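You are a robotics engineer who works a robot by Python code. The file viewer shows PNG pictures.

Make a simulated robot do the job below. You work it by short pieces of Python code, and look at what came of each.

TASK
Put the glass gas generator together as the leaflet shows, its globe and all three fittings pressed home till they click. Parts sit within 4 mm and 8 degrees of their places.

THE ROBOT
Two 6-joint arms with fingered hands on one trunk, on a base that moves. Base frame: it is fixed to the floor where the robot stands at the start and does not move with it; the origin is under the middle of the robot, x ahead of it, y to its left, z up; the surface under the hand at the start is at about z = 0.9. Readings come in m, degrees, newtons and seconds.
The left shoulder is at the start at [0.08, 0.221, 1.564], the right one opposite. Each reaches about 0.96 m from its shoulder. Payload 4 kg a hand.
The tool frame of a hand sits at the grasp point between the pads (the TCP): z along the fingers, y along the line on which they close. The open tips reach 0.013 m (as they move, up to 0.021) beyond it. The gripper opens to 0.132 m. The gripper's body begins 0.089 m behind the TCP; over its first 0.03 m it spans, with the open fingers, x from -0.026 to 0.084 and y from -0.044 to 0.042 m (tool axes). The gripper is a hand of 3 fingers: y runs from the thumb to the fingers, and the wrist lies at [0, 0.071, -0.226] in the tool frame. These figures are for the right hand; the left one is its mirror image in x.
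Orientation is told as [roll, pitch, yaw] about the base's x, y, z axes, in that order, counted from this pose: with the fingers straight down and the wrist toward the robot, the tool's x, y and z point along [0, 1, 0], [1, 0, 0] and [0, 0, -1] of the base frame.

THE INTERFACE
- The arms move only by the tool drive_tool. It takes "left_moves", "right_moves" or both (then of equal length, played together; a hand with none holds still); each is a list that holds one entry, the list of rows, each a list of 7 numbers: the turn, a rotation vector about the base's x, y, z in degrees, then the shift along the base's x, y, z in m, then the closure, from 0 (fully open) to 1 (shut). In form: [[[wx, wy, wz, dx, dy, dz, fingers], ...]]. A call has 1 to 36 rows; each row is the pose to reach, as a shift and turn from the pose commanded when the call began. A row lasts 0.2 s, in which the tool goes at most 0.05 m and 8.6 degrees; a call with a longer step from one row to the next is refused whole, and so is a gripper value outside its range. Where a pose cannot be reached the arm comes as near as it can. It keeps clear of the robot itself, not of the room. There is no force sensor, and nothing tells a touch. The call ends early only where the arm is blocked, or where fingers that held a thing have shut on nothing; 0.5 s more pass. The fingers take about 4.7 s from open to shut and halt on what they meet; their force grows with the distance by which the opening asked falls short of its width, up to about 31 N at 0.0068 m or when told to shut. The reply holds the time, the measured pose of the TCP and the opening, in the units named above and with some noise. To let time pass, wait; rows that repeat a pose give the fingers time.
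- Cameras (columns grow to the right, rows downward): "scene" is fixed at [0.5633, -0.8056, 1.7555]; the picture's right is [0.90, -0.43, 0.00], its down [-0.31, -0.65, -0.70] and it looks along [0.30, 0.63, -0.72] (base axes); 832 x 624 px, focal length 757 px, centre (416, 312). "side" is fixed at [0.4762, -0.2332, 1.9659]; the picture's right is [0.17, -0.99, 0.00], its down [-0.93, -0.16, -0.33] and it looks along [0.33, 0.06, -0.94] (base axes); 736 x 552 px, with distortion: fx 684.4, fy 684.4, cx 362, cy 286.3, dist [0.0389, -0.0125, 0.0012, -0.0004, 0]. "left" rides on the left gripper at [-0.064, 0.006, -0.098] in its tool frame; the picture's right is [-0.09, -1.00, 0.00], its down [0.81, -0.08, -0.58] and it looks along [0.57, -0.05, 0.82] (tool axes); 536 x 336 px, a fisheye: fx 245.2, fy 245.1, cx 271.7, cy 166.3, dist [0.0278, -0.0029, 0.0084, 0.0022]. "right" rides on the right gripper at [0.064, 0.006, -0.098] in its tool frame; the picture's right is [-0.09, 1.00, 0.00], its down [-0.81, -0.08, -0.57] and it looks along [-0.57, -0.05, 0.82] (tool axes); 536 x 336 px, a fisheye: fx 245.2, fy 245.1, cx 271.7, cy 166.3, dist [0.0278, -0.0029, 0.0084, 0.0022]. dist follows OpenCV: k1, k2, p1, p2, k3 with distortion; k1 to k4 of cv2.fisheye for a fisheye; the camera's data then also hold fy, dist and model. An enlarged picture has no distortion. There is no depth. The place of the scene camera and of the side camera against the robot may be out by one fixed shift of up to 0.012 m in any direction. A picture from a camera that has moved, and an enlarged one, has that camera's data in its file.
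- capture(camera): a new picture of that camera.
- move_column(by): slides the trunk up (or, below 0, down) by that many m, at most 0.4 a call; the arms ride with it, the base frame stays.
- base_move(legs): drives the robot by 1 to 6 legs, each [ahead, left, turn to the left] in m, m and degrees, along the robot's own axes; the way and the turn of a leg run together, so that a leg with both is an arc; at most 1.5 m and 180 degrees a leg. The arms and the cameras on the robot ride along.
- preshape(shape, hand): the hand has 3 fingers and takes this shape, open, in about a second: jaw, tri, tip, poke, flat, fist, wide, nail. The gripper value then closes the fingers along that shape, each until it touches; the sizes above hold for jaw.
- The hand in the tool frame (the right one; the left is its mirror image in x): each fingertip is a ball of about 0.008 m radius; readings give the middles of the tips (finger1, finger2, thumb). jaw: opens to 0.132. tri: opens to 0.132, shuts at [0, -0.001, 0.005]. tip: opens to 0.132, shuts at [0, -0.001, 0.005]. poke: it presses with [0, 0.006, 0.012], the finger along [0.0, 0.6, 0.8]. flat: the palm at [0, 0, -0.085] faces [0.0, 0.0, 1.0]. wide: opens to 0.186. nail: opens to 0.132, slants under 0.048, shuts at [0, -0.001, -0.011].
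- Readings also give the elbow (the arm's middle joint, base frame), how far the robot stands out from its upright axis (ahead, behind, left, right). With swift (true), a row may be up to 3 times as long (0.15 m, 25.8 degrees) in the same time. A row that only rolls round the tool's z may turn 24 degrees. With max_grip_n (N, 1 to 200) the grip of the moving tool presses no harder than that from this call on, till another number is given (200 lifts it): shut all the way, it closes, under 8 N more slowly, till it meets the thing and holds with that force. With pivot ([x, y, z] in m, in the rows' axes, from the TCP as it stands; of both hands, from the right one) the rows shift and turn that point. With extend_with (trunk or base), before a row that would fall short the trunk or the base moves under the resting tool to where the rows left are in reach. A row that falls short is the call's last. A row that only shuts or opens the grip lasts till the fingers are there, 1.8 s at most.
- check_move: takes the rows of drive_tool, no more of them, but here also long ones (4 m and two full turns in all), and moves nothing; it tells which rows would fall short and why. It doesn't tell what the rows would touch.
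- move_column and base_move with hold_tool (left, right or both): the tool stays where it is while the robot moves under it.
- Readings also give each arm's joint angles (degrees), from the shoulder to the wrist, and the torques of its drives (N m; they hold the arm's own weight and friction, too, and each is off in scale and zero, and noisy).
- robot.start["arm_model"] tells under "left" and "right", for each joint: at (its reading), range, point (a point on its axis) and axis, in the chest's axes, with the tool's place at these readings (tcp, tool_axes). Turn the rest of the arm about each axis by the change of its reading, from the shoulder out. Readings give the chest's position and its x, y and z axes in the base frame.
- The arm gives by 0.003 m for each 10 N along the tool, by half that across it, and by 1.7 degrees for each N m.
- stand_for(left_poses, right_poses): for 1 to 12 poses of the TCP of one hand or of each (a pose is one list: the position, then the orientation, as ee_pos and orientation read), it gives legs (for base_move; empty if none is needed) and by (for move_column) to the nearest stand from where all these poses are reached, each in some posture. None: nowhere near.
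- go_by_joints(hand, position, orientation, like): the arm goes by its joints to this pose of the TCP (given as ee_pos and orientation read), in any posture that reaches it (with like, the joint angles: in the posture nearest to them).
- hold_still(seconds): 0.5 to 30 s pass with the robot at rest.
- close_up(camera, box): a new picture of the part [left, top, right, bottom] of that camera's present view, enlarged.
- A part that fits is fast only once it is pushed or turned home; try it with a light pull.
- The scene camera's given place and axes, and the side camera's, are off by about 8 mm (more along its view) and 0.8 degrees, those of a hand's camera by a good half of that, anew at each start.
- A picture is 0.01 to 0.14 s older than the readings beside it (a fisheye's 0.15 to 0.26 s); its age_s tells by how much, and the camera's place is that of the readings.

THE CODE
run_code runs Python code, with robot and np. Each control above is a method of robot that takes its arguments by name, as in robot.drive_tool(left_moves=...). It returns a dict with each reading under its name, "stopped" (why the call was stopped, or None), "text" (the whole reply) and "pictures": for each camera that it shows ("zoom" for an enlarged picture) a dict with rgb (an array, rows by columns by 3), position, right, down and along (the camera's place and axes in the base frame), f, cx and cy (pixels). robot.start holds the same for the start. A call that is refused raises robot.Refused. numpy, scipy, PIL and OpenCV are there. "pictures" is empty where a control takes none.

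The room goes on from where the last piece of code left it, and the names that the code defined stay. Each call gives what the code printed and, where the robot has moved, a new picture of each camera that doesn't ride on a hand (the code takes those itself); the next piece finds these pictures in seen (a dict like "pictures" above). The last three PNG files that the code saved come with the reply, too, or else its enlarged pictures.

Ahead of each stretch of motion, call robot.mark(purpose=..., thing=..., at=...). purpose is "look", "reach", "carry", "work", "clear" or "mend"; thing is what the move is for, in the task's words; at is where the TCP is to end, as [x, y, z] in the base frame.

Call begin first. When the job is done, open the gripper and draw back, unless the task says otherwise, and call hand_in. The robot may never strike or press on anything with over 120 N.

Request:
begin()

```text
The code runs in /workdir/runs/start0.
time: 0.0
left_ee_pos: [0.7273, 0.221, 1.0333]
left_orientation: [0.0, -28.6, -0.1]
left_opening: 0.132
left_shape: jaw
left_fingertips: [[-0.0113, 0.074, 0.0053], [0.0118, 0.074, 0.0044], [0.0, -0.0744, 0.0043]]
left_joint angles: [0.0, 36.6, 0.0, 56.7, 0.0, -104.6, 0.0]
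left_joint torques: [-0.31, 20.82, -0.91, 11.32, 0.06, -0.22, 0.04]
left_elbow: [0.3386, 0.2234, 1.2878]
right_ee_pos: [0.6209, -0.3395, 0.9869]
right_orientation: [0.1, 0.1, 0.1]
right_opening: 0.1316
right_shape: jaw
right_fingertips: [[0.0124, 0.0744, 0.0048], [-0.0122, 0.0739, 0.0052], [0.0002, -0.0755, 0.0041]]
right_joint angles: [11.0, 45.5, 0.0, 31.4, -7.8, -116.0, -12.0]
right_joint torques: [0.29, 18.64, -0.61, 8.65, 0.21, -0.45, -0.41]
right_elbow: [0.3687, -0.2787, 1.3284]
trunk travel left (down, up): [-0.816, 0.024]
robot x, y, heading: [-0.0012, -0.001, 0.0]
stands out: [0.807, 0.29, 0.292, 0.386]
chest position: [0.0062, -0.0001, 1.5639]
chest axes: [[1.0, 0.0, -0.0037], [0.0, 1.0, 0.0003], [0.0037, -0.0003, 1.0]]
at 0 s; pictures: scene, side
```

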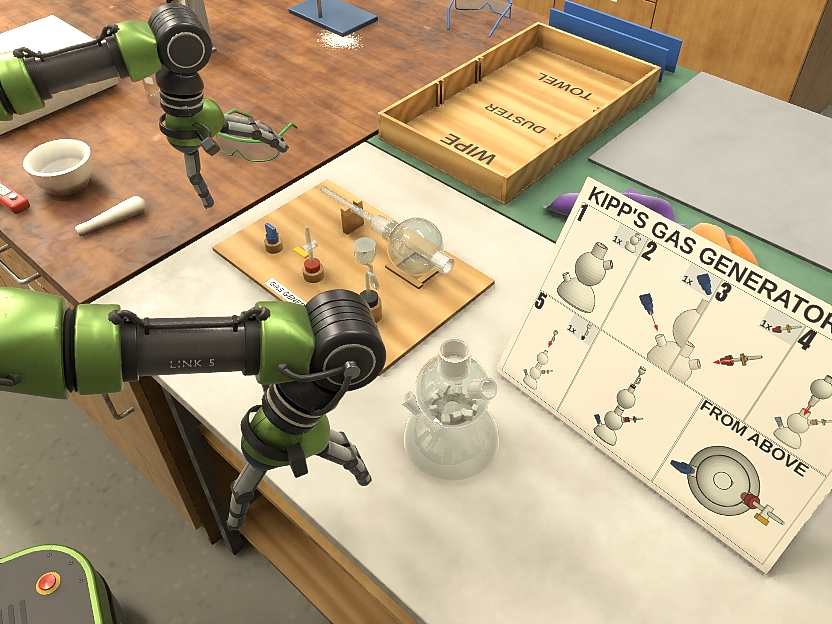

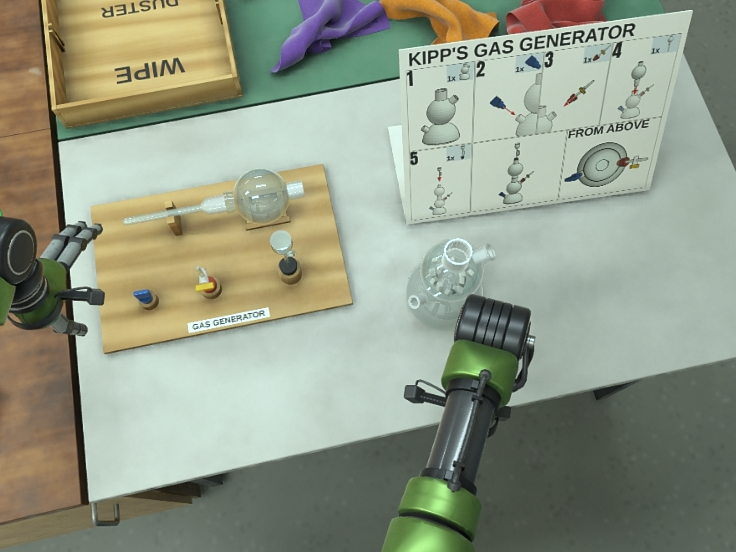

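```python
from PIL import Image
import json
def sv(p,name):
    Image.fromarray(p['rgb']).save(name)
print(robot.start.keys())
print(robot.start['arm_model'])
for k,p in robot.start['pictures'].items():
    print(k,{a:b for a,b in p.items() if a!='rgb'})
r=robot.close_up(camera='side',box=[390,0,700,230]);print(r['text']); sv(r['pictures']['zoom'],'a.png')
print({a:b for a,b in r['pictures']['zoom'].items() if a!='rgb'})
r=robot.close_up(camera='scene',box=[490,170,832,430]); sv(r['pictures']['zoom'],'b.png')
r=robot.close_up(camera='scene',box=[490,320,832,580]); sv(r['pictures']['zoom'],'c.png')
```

```text
dict_keys(['stopped', 'text', 'time', 'left_ee_pos', 'left_orientation', 'left_opening', 'left_shape', 'left_fingertips', 'left_joint angles', 'left_joint torques', 'left_elbow', 'right_ee_pos', 'right_orientation', 'right_opening', 'right_shape', 'right_fingertips', 'right_joint angles', 'right_joint torques', 'right_elbow', 'trunk travel left (down, up)', 'robot x, y, heading', 'stands out', 'chest position', 'chest axes', 'pictures', 'arm_model'])
{'left': {'at': [0.0, 36.63, 0.0, 56.73, 0.0, -104.57, -0.01], 'range': [[-107.0, 107.0], [-66.0, 124.0], [0.0, 0.0], [2.0, 147.0], [-164.0, 164.0], [-115.0, 115.0], [-172.0, 172.0]], 'point': [[0.0738, 0.2214, 0.104], [0.0742, 0.2213, 0.0003], [0.1416, 0.2213, -0.0897], [0.3294, 0.2213, -0.277], [0.441, 0.2212, -0.308], [0.6731, 0.2212, -0.2935], [0.6598, 0.2212, -0.3622]], 'axis': [[-0.0037, 0.0003, 1.0], [0.0, -1.0, 0.0003], [0.0, 0.0, 0.0], [0.0, -1.0, 0.0003], [-0.998, 0.0, -0.0624], [0.0, -1.0, 0.0003], [0.1907, 0.0003, 0.9817]], 'slides': [False, False, False, False, False, False, False], 'tcp': [0.7207, 0.2212, -0.5251], 'tool_axes': [[0.0001, 1.0, -0.0003], [0.8745, 0.0001, 0.485], [0.485, -0.0003, -0.8745]]},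 'right': {'at': [11.03, 45.51, 0.0, 31.4, -7.83, -116.04, -11.96], 'range': [[-107.0, 107.0], [-66.0, 124.0], [0.0, 0.0], [2.0, 147.0], [-164.0, 164.0], [-115.0, 115.0], [-172.0, 172.0]], 'point': [[0.0738, -0.2203, 0.1041], [0.0742, -0.2203, 0.0005], [0.1532, -0.2357, -0.0781], [0.3637, -0.2766, -0.2341], [0.4601, -0.2954, -0.2955], [0.6827, -0.3388, -0.3474], [0.638, -0.3388, -0.4012]], 'axis': [[0.0037, -0.0003, -1.0], [-0.1913, -0.9815, -0.0004], [0.0, 0.0, 0.0], [-0.1913, -0.9815, -0.0004], [0.9569, -0.1864, -0.2228], [-0.1597, -0.9782, 0.1325], [-0.6381, -0.0001, -0.7699]], 'slides': [False, False, False, False, False, False, False], 'tcp': [0.6133, -0.3388, -0.5734], 'tool_axes': [[0.0002, 1.0, -0.0002], [1.0, -0.0002, 0.0061], [0.0061, -0.0002, -1.0]]}}
scene {'position': array([ 0.5633, -0.8056,  1.7555]), 'right': array([ 0.9033, -0.4291,  0.    ]), 'down': array([-0.3082, -0.6488, -0.6957]), 'along': array([ 0.2985,  0.6285, -0.7183]), 'f': 757.2, 'cx': 416.0, 'cy': 312.0, 'age_s': 0.029}
right {'position': array([ 0.6266, -0.2747,  1.0837]), 'right': array([ 0.9956, -0.0937, -0.0012]), 'down': array([-0.076 , -0.815 ,  0.5744]), 'along': array([-0.0548, -0.5718, -0.8185]), 'f': 245.2, 'cx': 271.7, 'cy': 166.3, 'fy': 245.1, 'dist': array([ 0.0278, -0.0029,  0.0084,  0.0022]), 'model': 'fisheye', 'age_s': 0.231}
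left {'position': array([0.6866, 0.1555, 1.1227]), 'right': array([-0.8743, -0.0919, -0.4767]), 'down': array([-0.3413,  0.8148,  0.4687]), 'along': array([ 0.3453,  0.5724, -0.7438]), 'f': 245.2, 'cx': 271.7, 'cy': 166.3, 'fy': 245.1, 'dist': array([ 0.0278, -0.0029,  0.0084,  0.0022]), 'model': 'fisheye', 'age_s': 0.187}
side {'position': array([ 0.4762, -0.2332,  1.9659]), 'right': array([ 0.1694, -0.9856,  0.    ]), 'down': array([-0.9301, -0.1598, -0.3308]), 'along': array([ 0.326 ,  0.056 , -0.9437]), 'f': 684.4, 'cx': 362.0, 'cy': 286.3, 'fy': 684.4, 'dist': array([ 0.0389, -0.0125,  0.0012, -0.0004,  0.    ]), 'model': 'radial', 'age_s': 0.042}
2.39 times; it has an f, cx and cy of its own
{'position': array([ 0.4762, -0.2332,  1.9659]), 'right': array([ 0.1694, -0.9856,  0.    ]), 'down': array([-0.9301, -0.1598, -0.3308]), 'along': array([ 0.326 ,  0.056 , -0.9437]), 'f': 1638.7, 'cx': -67.0, 'cy': 683.3, 'age_s': 0.042}
at 0 s; pictures: a.png, b.png, c.png
```

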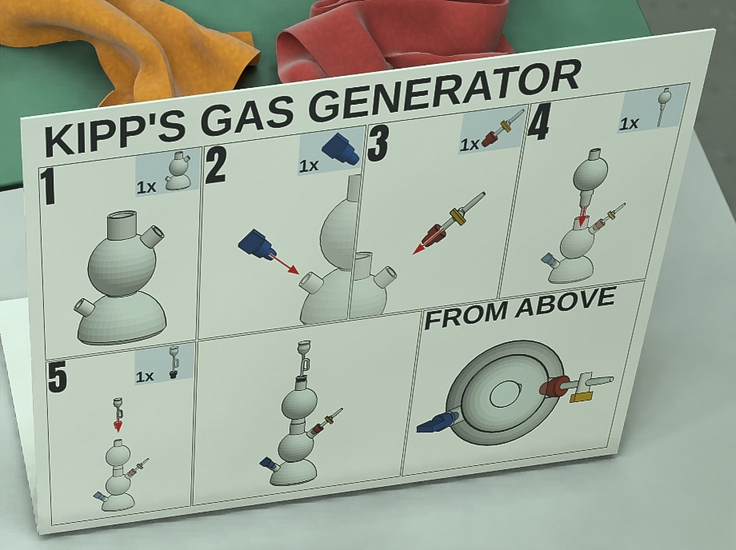

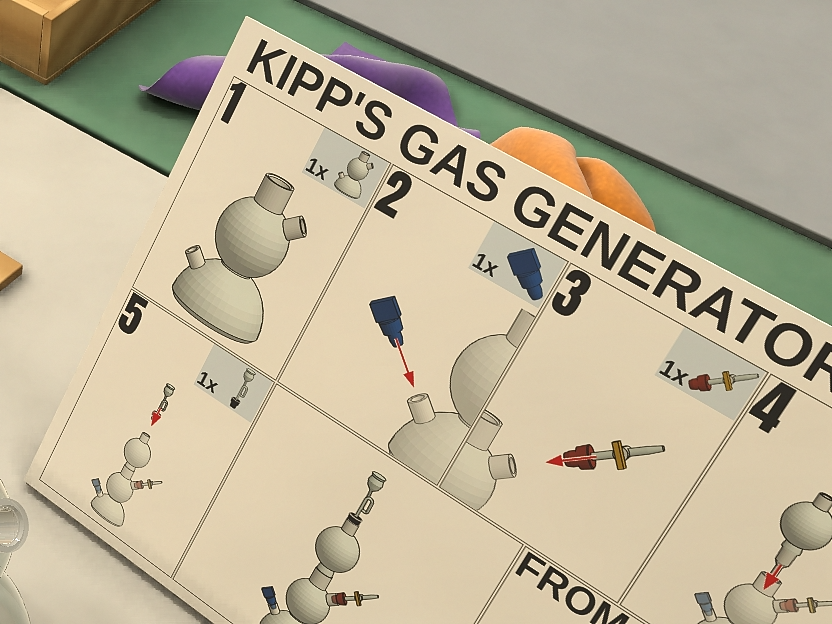

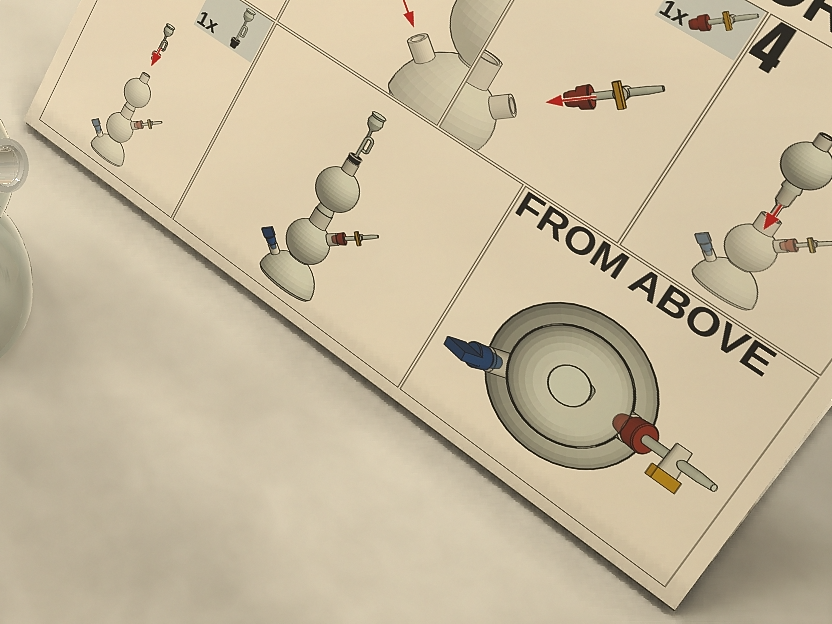

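```python
Z={}
def cu(cam,box,name):
    r=robot.close_up(camera=cam,box=box); p=r['pictures']['zoom']; Z[name]=p; sv(p,name+'.png'); return p
cu('side',[110,150,330,315],'s_tray')
cu('scene',[250,170,470,335],'c_tray')
cu('side',[390,220,530,325],'s_base')
```

```text
at 0 s; pictures: s_tray.png, c_tray.png, s_base.png
```

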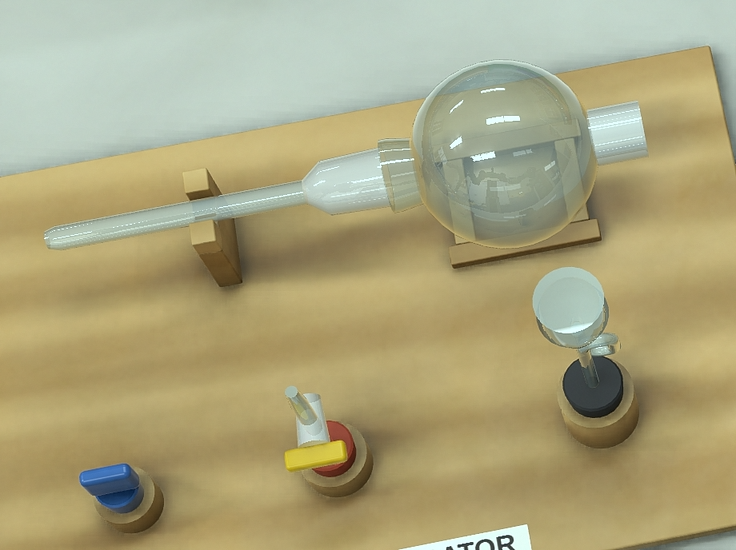

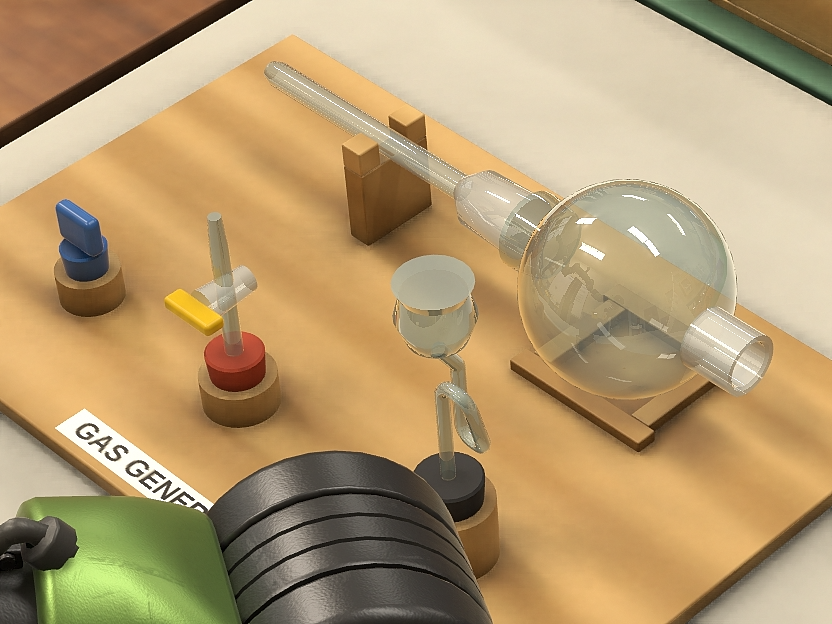

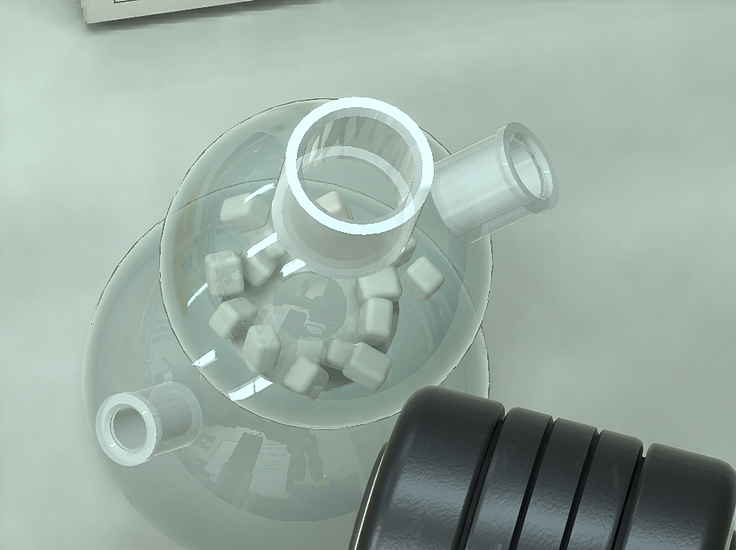

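```python
cu('scene',[350,330,560,487],'c_base')
cu('scene',[655,430,795,535],'c_above')
cu('scene',[555,355,690,456],'c_fin')
```

```text
at 0 s; pictures: c_base.png, c_above.png, c_fin.png
```

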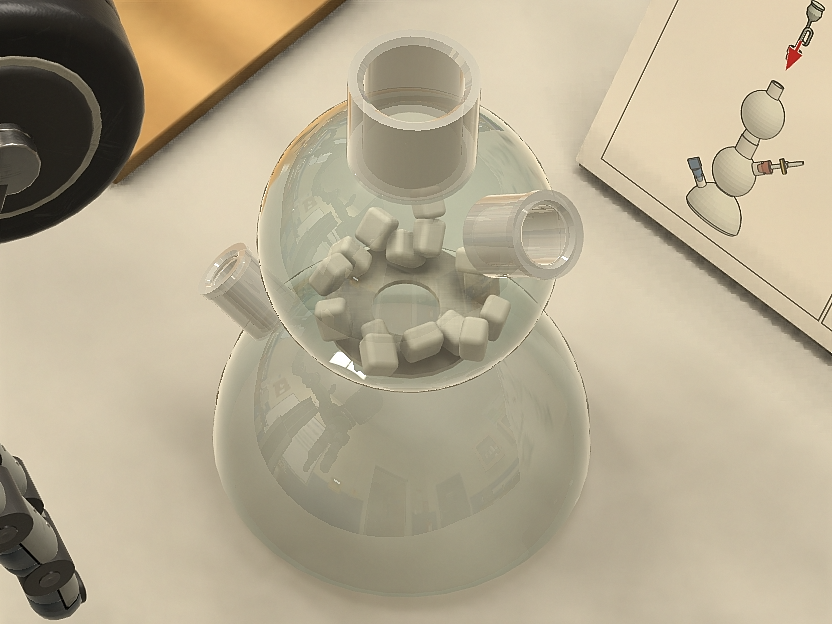

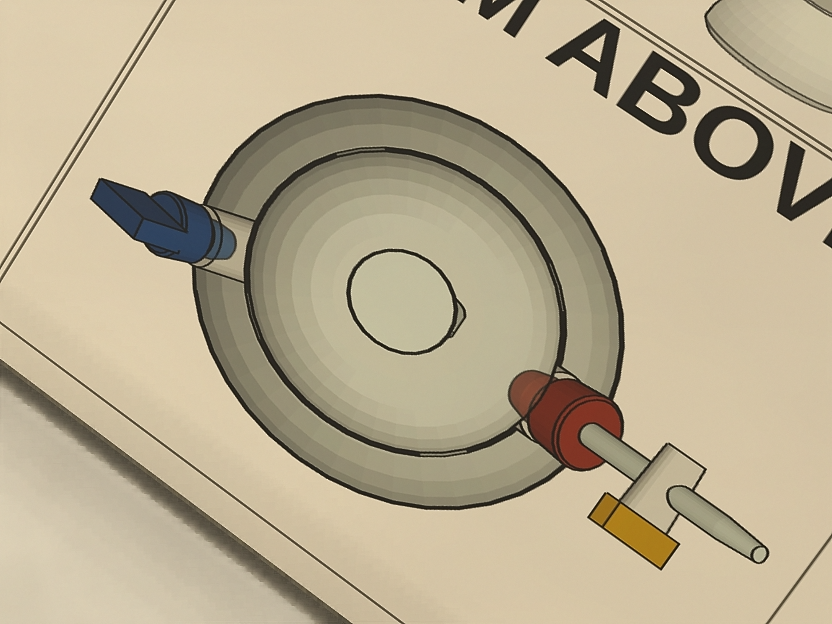

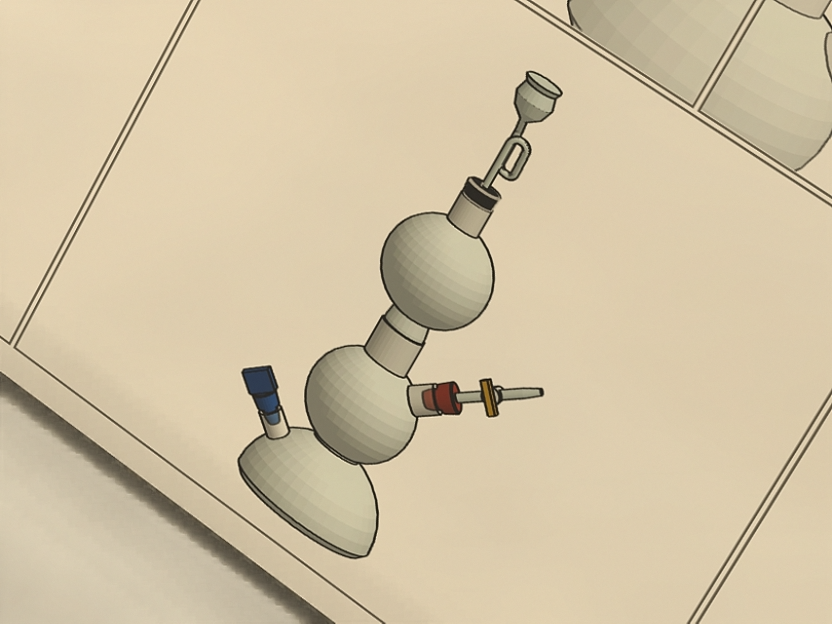

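```python
import cv2
from scipy.spatial.transform import Rotation as Rot
from scipy.optimize import least_squares
np.set_printoptions(precision=4,suppress=True,linewidth=150)
def Rc(p): return np.stack([p['right'],p['down'],p['along']],1)
def ray(p,u,v):
    f=p['f']; fy=p.get('fy',f)
    K=np.array([[f,0,p['cx']],[0,fy,p['cy']],[0,0,1.]])
    pt=np.array([[[u,v]]],float)
    if p.get('model')=='fisheye': x,y=cv2.fisheye.undistortPoints(pt,K,np.array(p['dist']))[0,0]
    elif p.get('model')=='radial': x,y=cv2.undistortPoints(pt,K,np.array(p['dist']))[0,0]
    else: x,y=(u-p['cx'])/f,(v-p['cy'])/fy
    d=Rc(p)@np.array([x,y,1.]); return np.array(p['position']),d/np.linalg.norm(d)
def proj(p,X):
    X=np.atleast_2d(X); q=(X-p['position'])@Rc(p)
    f=p['f']; fy=p.get('fy',f)
    K=np.array([[f,0,p['cx']],[0,fy,p['cy']],[0,0,1.]])
    if p.get('model')=='fisheye': return cv2.fisheye.projectPoints(q.reshape(-1,1,3),np.zeros(3),np.zeros(3),K,np.array(p['dist']))[0].reshape(-1,2)
    if p.get('model')=='radial': return cv2.projectPoints(q.reshape(-1,1,3),np.zeros(3),np.zeros(3),K,np.array(p['dist']))[0].reshape(-1,2)
    return np.stack([p['cx']+f*q[:,0]/q[:,2],p['cy']+fy*q[:,1]/q[:,2]],1)
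def tri(*obs):
    A=np.zeros((3,3));b=np.zeros(3);rs=[]
    for p,u,v in obs:
        o,d=ray(p,u,v);M=np.eye(3)-np.outer(d,d);A+=M;b+=M@o;rs.append((o,M))
    X=np.linalg.solve(A,b);return X,[round(float(np.linalg.norm(M@(X-o))),4) for o,M in rs]
def onz(p,u,v,z):
    o,d=ray(p,u,v);return o+d*(z-o[2])/d[2]
s,c=Z['s_tray'],Z['c_tray']
for n,a,b in [('stem tip',(46,239),(268,68)),('globe',(505,154),(627,289)),('globe neck',(644,129),(752,365)),('funnel top',(568,300),(433,282)),('tap tip',(291,392),(214,216)),('blue top',(106,474),(78,210)),('yellow',(315,453),(193,306)),('red top',(329,447),(235,351)),('black top',(592,383),(449,476)),('post1',(196,180),(406,117)),('post2',(203,232),(360,145)),('cradle',(452,267),(511,366))]:
    print(n,*tri((s,*a),(c,*b)))
s,c=Z['s_base'],Z['c_base']
for n,a,b in [('neck',(359,165),(414,80)),('side',(531,167),(548,233)),('low',(126,428),(225,268)),('ball',(326,263),(407,242)),('hole',(310,306),(406,309))]:
    print(n,*tri((s,*a),(c,*b)))
for k in ('left','right'):
    p=robot.capture(camera=k)['pictures'][k]; Z[k+'0']=p
    Image.fromarray(p['rgb']).resize((1072,672),Image.LANCZOS).save(k+'0.png')
```

```text
stem tip [0.8665 0.2185 0.9697] [0.0027, 0.0027]
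globe [0.9487 0.0123 0.9684] [0.0029, 0.0029]
globe neck [ 0.9742 -0.0514  0.9678] [0.0034, 0.0034]
funnel top [ 0.8395 -0.053   1.0643] [0.0022, 0.0022]
tap tip [0.7924 0.0668 1.0228] [0.0025, 0.0025]
blue top [0.7568 0.1574 0.9708] [0.0033, 0.0033]
yellow [0.7773 0.0603 0.9861] [0.0022, 0.0022]
red top [0.7928 0.0651 0.9512] [0.003, 0.003]
black top [ 0.8407 -0.0527  0.963 ] [0.0025, 0.0025]
post1 [0.908  0.155  0.9723] [0.0029, 0.0029]
post2 [0.8818 0.1442 0.973 ] [0.003, 0.003]
cradle [0.9047 0.0361 0.9225] [0.003, 0.003]
neck [ 0.8502 -0.303   1.0958] [0.0012, 0.0012]
side [ 0.8698 -0.3511  1.0682] [0.0016, 0.0016]
low [ 0.8095 -0.2562  0.974 ] [0.0017, 0.0017]
ball [ 0.8509 -0.3036  1.0203] [0.0007, 0.0007]
hole [ 0.8515 -0.3033  0.9848] [0.0013, 0.0013]
at 0 s; pictures: left0.png, right0.png
```

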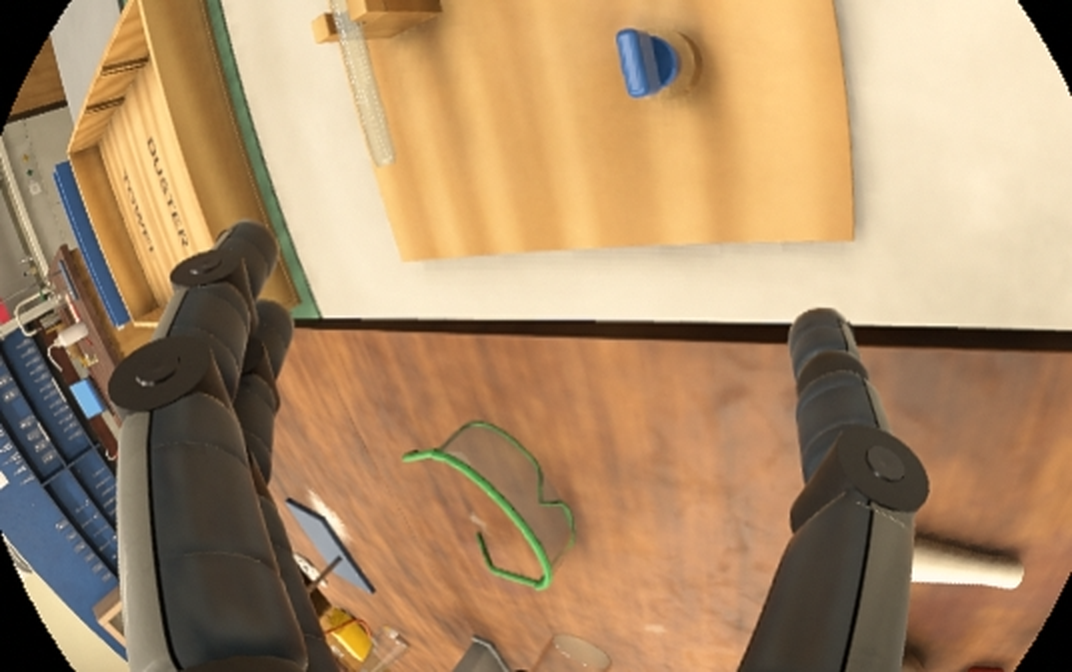

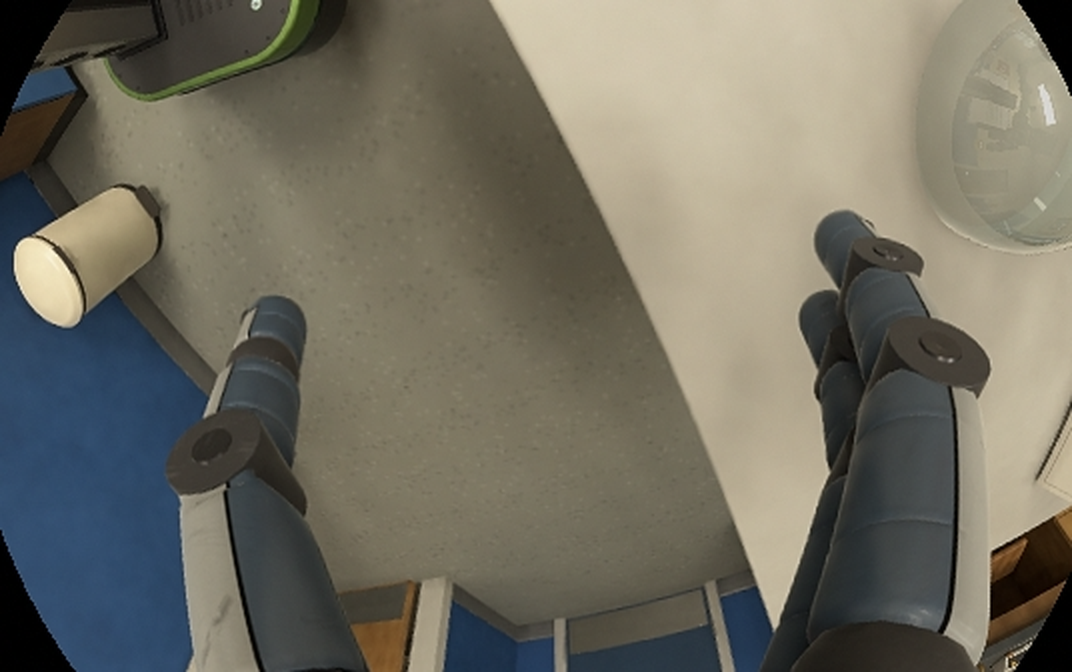

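```python
ps=robot.start['pictures']['side']; pc=robot.start['pictures']['scene']
a=cu('side',[390,0,700,230],'s_leaf'); b=cu('scene',[490,170,832,430],'c_leaf1'); c=cu('scene',[490,320,832,580],'c_leaf2')
TL,e=tri((a,21,118),(b,246,17));print(TL,e)
BL,e=tri((a,38,533),(b,26,481));print(BL,e)
BR,e=tri((a,619,453),(c,675,607));print(BR,e)
ex=(BR-BL);W=np.linalg.norm(ex);ex/=W;ey=TL-BL;ey-=ex*(ey@ex);H=np.linalg.norm(ey);ey/=H;print(W,H,ex,ey)
def rect(p,u0,u1,v0,v1,sc):
    us=np.arange(u0,u1,1/sc);vs=np.arange(v1,v0,-1/sc)
    U,V=np.meshgrid(us,vs);X=BL+U[...,None]*ex+V[...,None]*ey
    q=proj(p,X.reshape(-1,3)).reshape(*U.shape,2).astype(np.float32)
    return cv2.remap(p['rgb'],q[...,0],q[...,1],cv2.INTER_CUBIC)
Image.fromarray(rect(Z['c_above'],W*0.64,W*1.0,0,H*0.45,7000)).save('r1.png')
Image.fromarray(rect(Z['c_fin'],W*0.3,W*0.6,0,H*0.45,8000)).save('r2.png')
p=cu('scene',[600,250,800,400],'c_23')
Image.fromarray(rect(p,W*0.24,W*0.76,H*0.42,H*0.87,6000)).save('r3.png')
```

```text
[ 1.1028 -0.1781  1.1775] [0.0026, 0.0026]
[ 0.9651 -0.2246  0.9132] [0.0021, 0.0021]
[ 1.0961 -0.6248  0.9157] [0.002, 0.002]
0.42117106512250446 0.30163727854235955 [ 0.3112 -0.9503  0.0059] [0.4566 0.1549 0.8761]
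at 0 s; pictures: r2.png, c_23.png, r3.png
```

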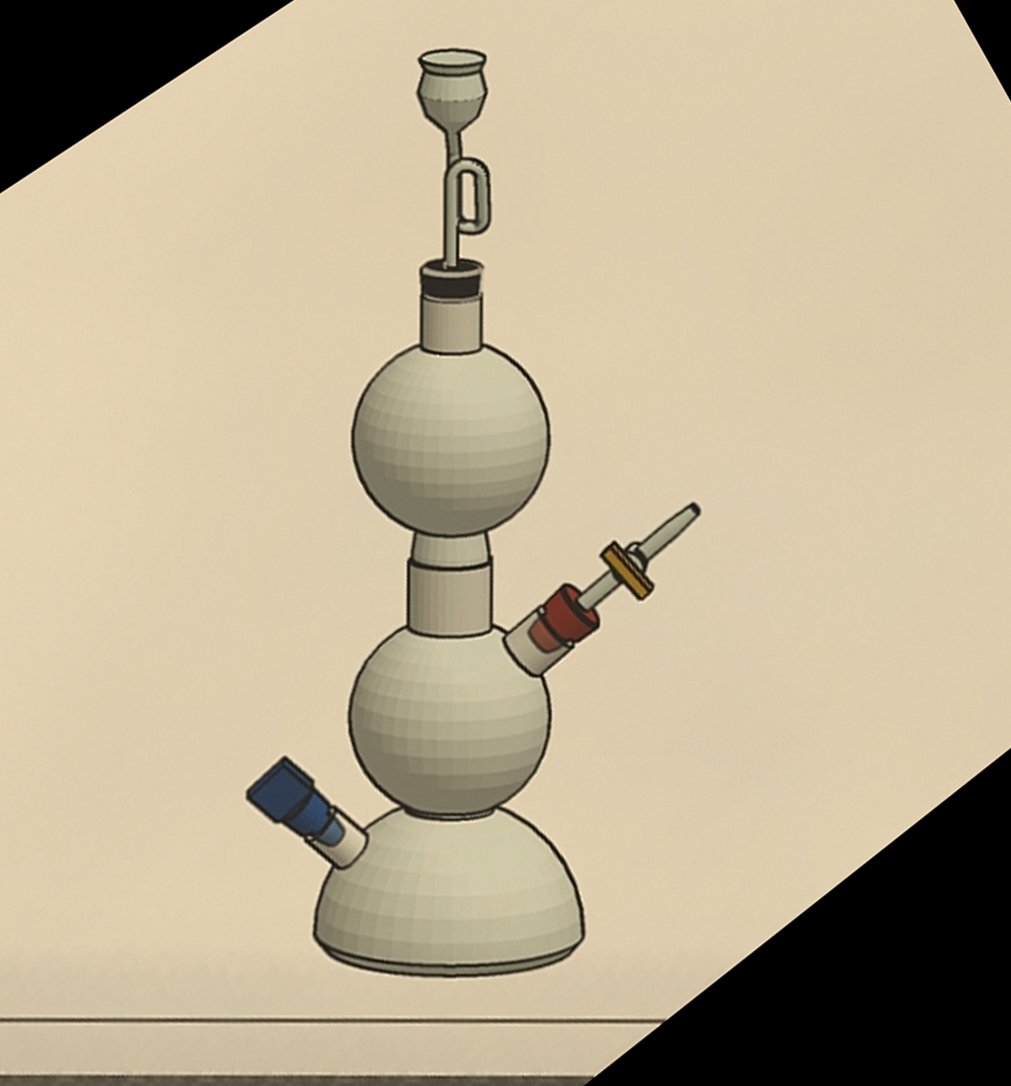

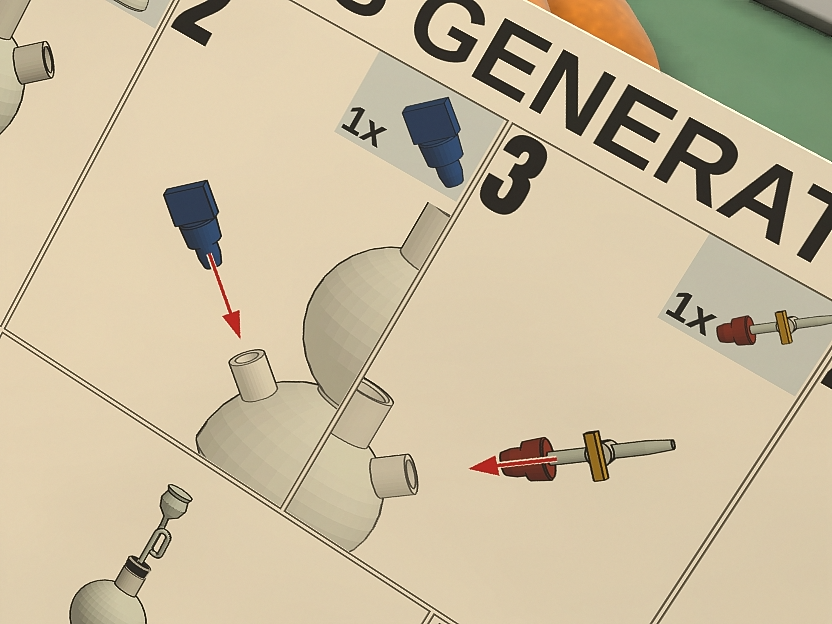

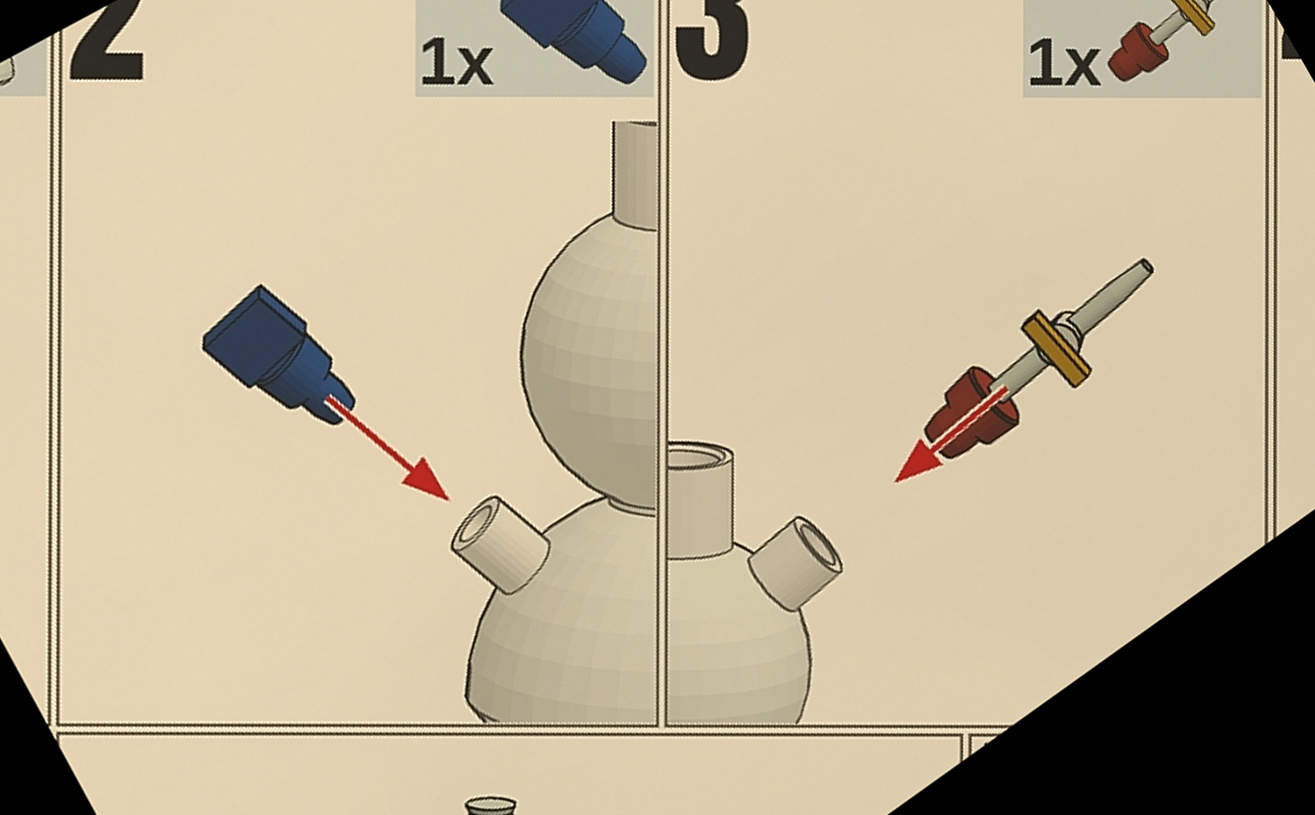

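View /workdir/runs/start0/r1.png

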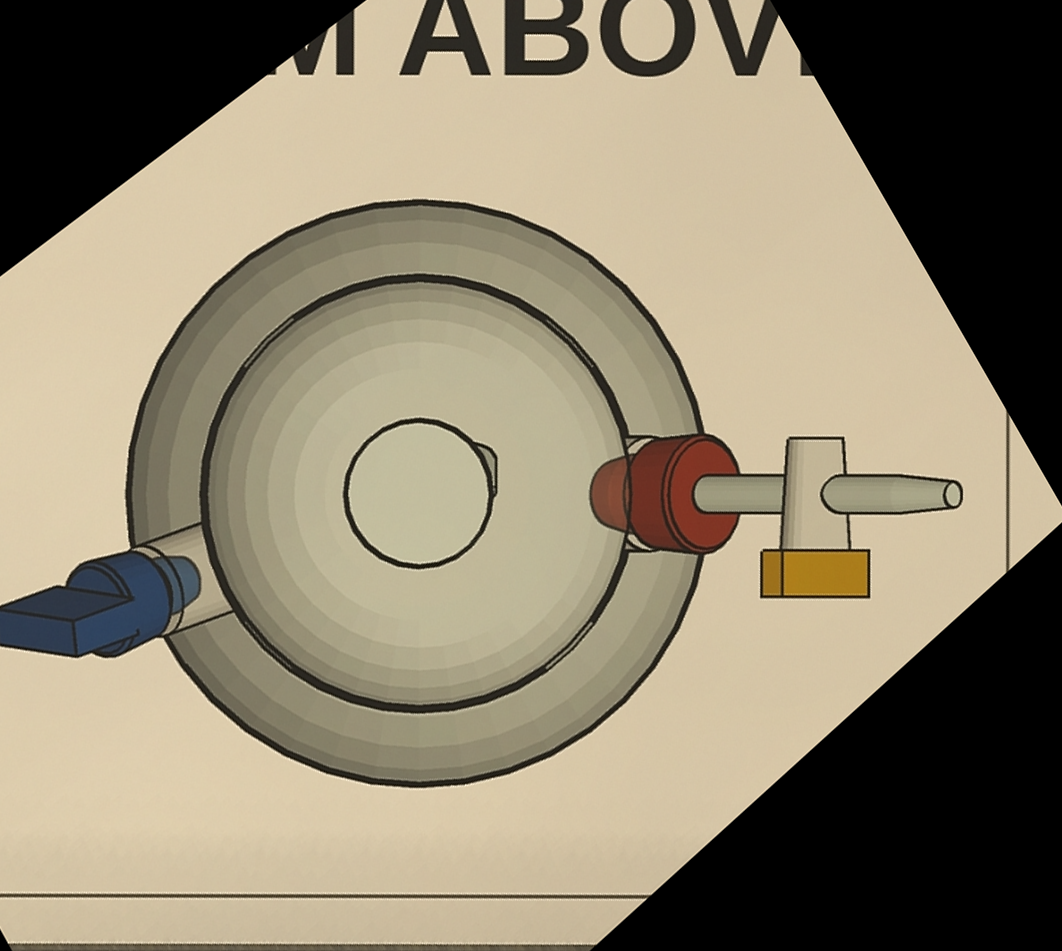

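```python
def cuat(cam,X,name,zoom=6,p0=None):
    if p0 is None:
        p0={'side':ps,'scene':pc}.get(cam) or robot.capture(camera=cam)['pictures'][cam]
    h,w=p0['rgb'].shape[:2]
    u,v=proj(p0,np.array(X,float))[0]
    bw,bh=w/zoom,h/zoom
    l=np.clip(u-bw/2,0,w-bw);t=np.clip(v-bh/2,0,h-bh)
    return cu(cam,[int(round(x)) for x in (l,t,l+bw,t+bh)],name)
cuat('scene',[0.85,-0.31,1.05],'c_b1')
cuat('scene',[0.83,-0.28,0.97],'c_b2')
cuat('side',[0.84,-0.30,1.02],'s_b1')
```

```text
at 0 s; pictures: c_b1.png, c_b2.png, s_b1.png
```

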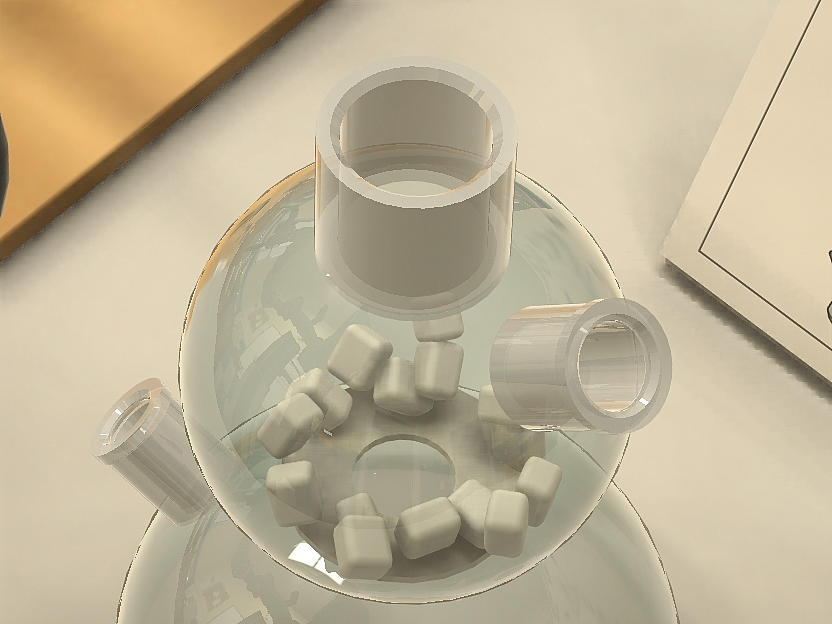

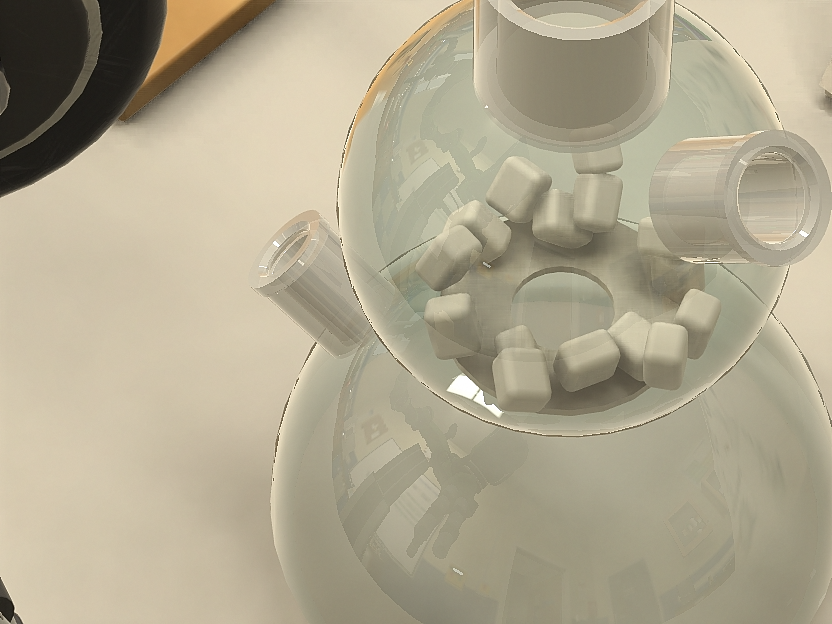

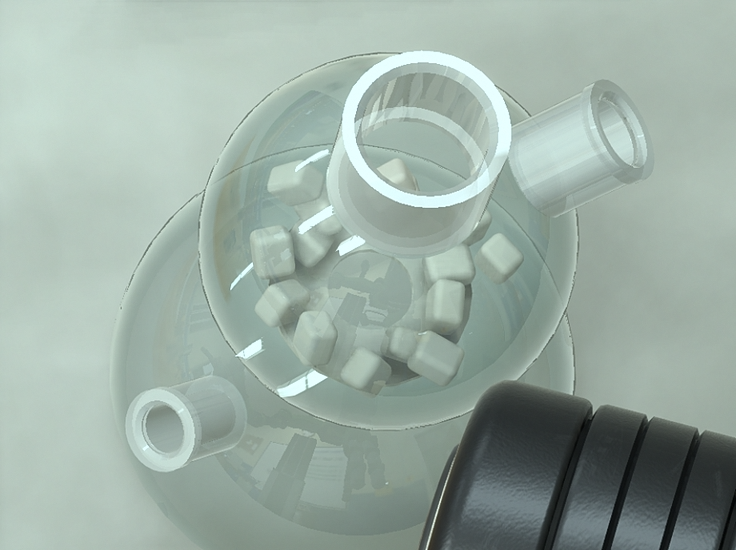

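```python
R0=np.array([[0,1,0],[1,0,0],[0,0,-1.]]).T
def ori2R(o): return Rot.from_euler('xyz',o,degrees=True).as_matrix()@R0
def R2ori(R): return Rot.from_matrix(R@R0.T).as_euler('xyz',degrees=True)
st=robot.start
def tips(st,h): return np.array(st[h+'_ee_pos'])+np.array(st[h+'_fingertips'])@ori2R(st[h+'_orientation']).T
print(ori2R(st['left_orientation']))
print(tips(st,'left'),tips(st,'right'))
def mark(p,Xs,name,rad=None,extra=None):
    im=p['rgb'].copy()
    for X in np.atleast_2d(Xs):
        u,v=proj(p,X)[0]
        if abs(u)>5000 or abs(v)>5000: continue
        cv2.drawMarker(im,(int(round(u)),int(round(v))),(255,0,0),cv2.MARKER_CROSS,9,1)
        if rad: cv2.circle(im,(int(round(u)),int(round(v))),int(rad*p['f']/((X-p['position'])@p['along'])),(255,0,0),1)
    Image.fromarray(im).save(name)
    return im
r=robot.capture(camera='side');print(r.keys(),r['text'])
p=cuat('scene',tips(st,'left').mean(0),'c_lt',5);mark(p,tips(st,'left'),'c_lt.png',0.008)
p=cuat('side',np.array(st['left_ee_pos']),'s_lt',4);mark(p,tips(st,'left'),'s_lt.png',0.008)
p=cuat('scene',np.array(st['right_ee_pos']),'c_rt',4.5);mark(p,tips(st,'right'),'c_rt.png',0.008);
```

```text
[[ 0.0017  0.878   0.4787]
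 [ 1.     -0.0015 -0.0008]
 [ 0.      0.4787 -0.878 ]]
[[0.7948 0.2096 1.0641]
 [0.7944 0.2327 1.0649]
 [0.664  0.2211 0.9939]] [[ 0.6953 -0.327   0.982 ]
 [ 0.6948 -0.3516  0.9815]
 [ 0.5454 -0.3394  0.9829]]
dict_keys(['stopped', 'text', 'taken', 'pictures']) taken
at 0 s; pictures: c_lt.png, s_lt.png, c_rt.png
```

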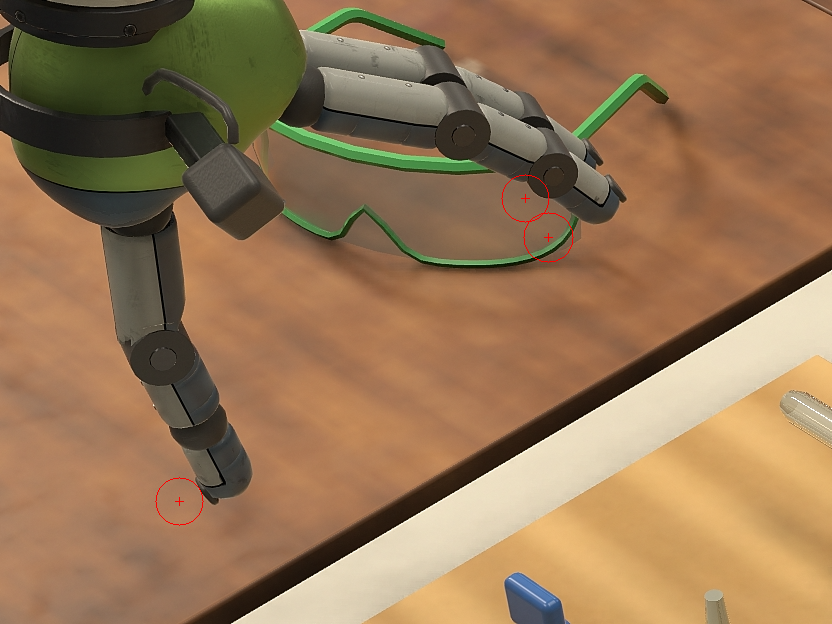

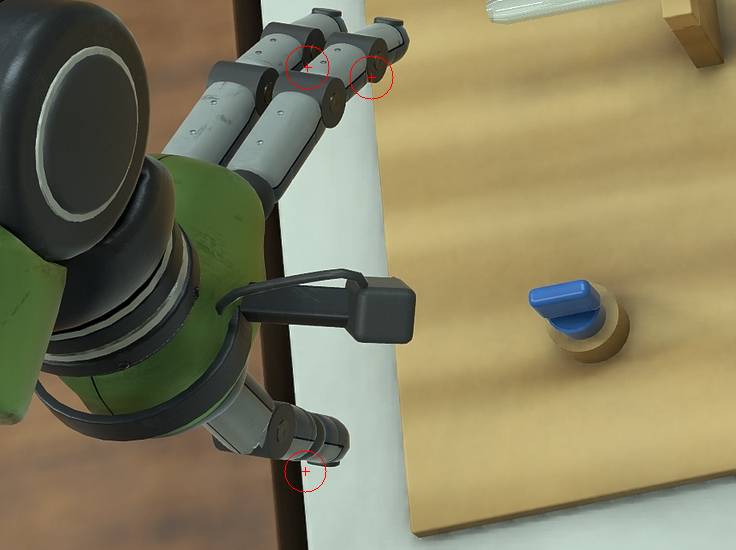

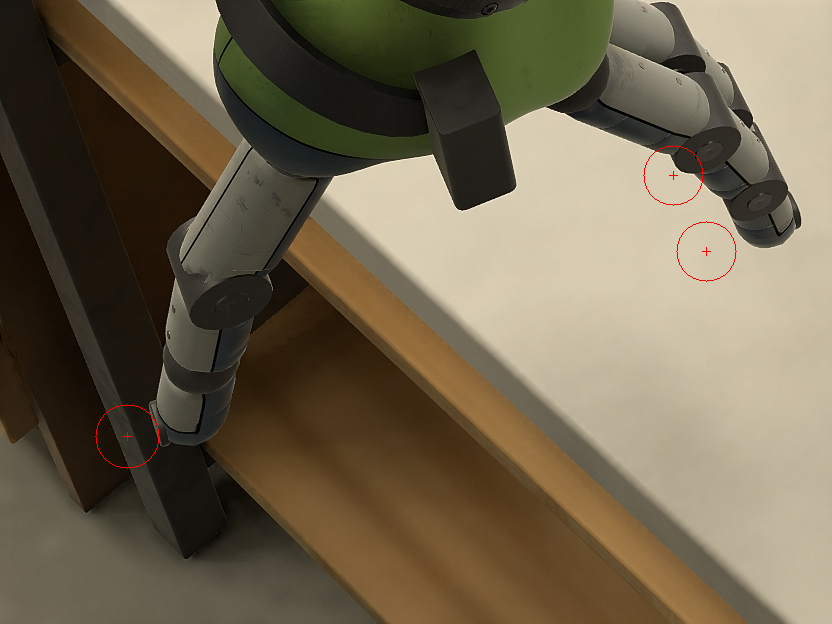

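```python
p=cu('left',[130,0,450,200],'l_a');print({a:b for a,b in p.items() if a!='rgb'},p['rgb'].shape)
def big(p,name,k=2,Xs=None,rad=None):
    im=cv2.resize(p['rgb'],None,fx=k,fy=k,interpolation=cv2.INTER_CUBIC)
    q=dict(p);q['rgb']=im;q['f']=p['f']*k;q['cx']=(p['cx']+.5)*k-.5;q['cy']=(p['cy']+.5)*k-.5
    if 'fy' in p:q['fy']=p['fy']*k
    if Xs is not None: mark(q,Xs,name+'.png',rad)
    else: sv(q,name+'.png')
    Z[name]=q;return q
big(p,'l_a',2,tips(st,'left'),0.008)
p=cu('left',[280,0,380,62],'l_b');print({a:b for a,b in p.items() if a!='rgb'},p['rgb'].shape);big(p,'l_b')
p=cu('right',[100,40,480,280],'r_a');big(p,'r_a',2,tips(st,'right'),0.008);
```

```text
{'position': array([0.6866, 0.1555, 1.1227]), 'right': array([-0.8743, -0.0919, -0.4767]), 'down': array([-0.3413,  0.8148,  0.4687]), 'along': array([ 0.3453,  0.5724, -0.7438]), 'f': 294.2, 'cx': 226.2, 'cy': 387.9, 'age_s': 0.187} (536, 536, 3)
{'position': array([0.6866, 0.1555, 1.1227]), 'right': array([-0.8743, -0.0919, -0.4767]), 'down': array([-0.3413,  0.8148,  0.4687]), 'along': array([ 0.3453,  0.5724, -0.7438]), 'f': 1031.2, 'cx': -37.1, 'cy': 940.2, 'age_s': 0.187} (536, 536, 3)
at 0 s; pictures: l_a.png, l_b.png, r_a.png
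```

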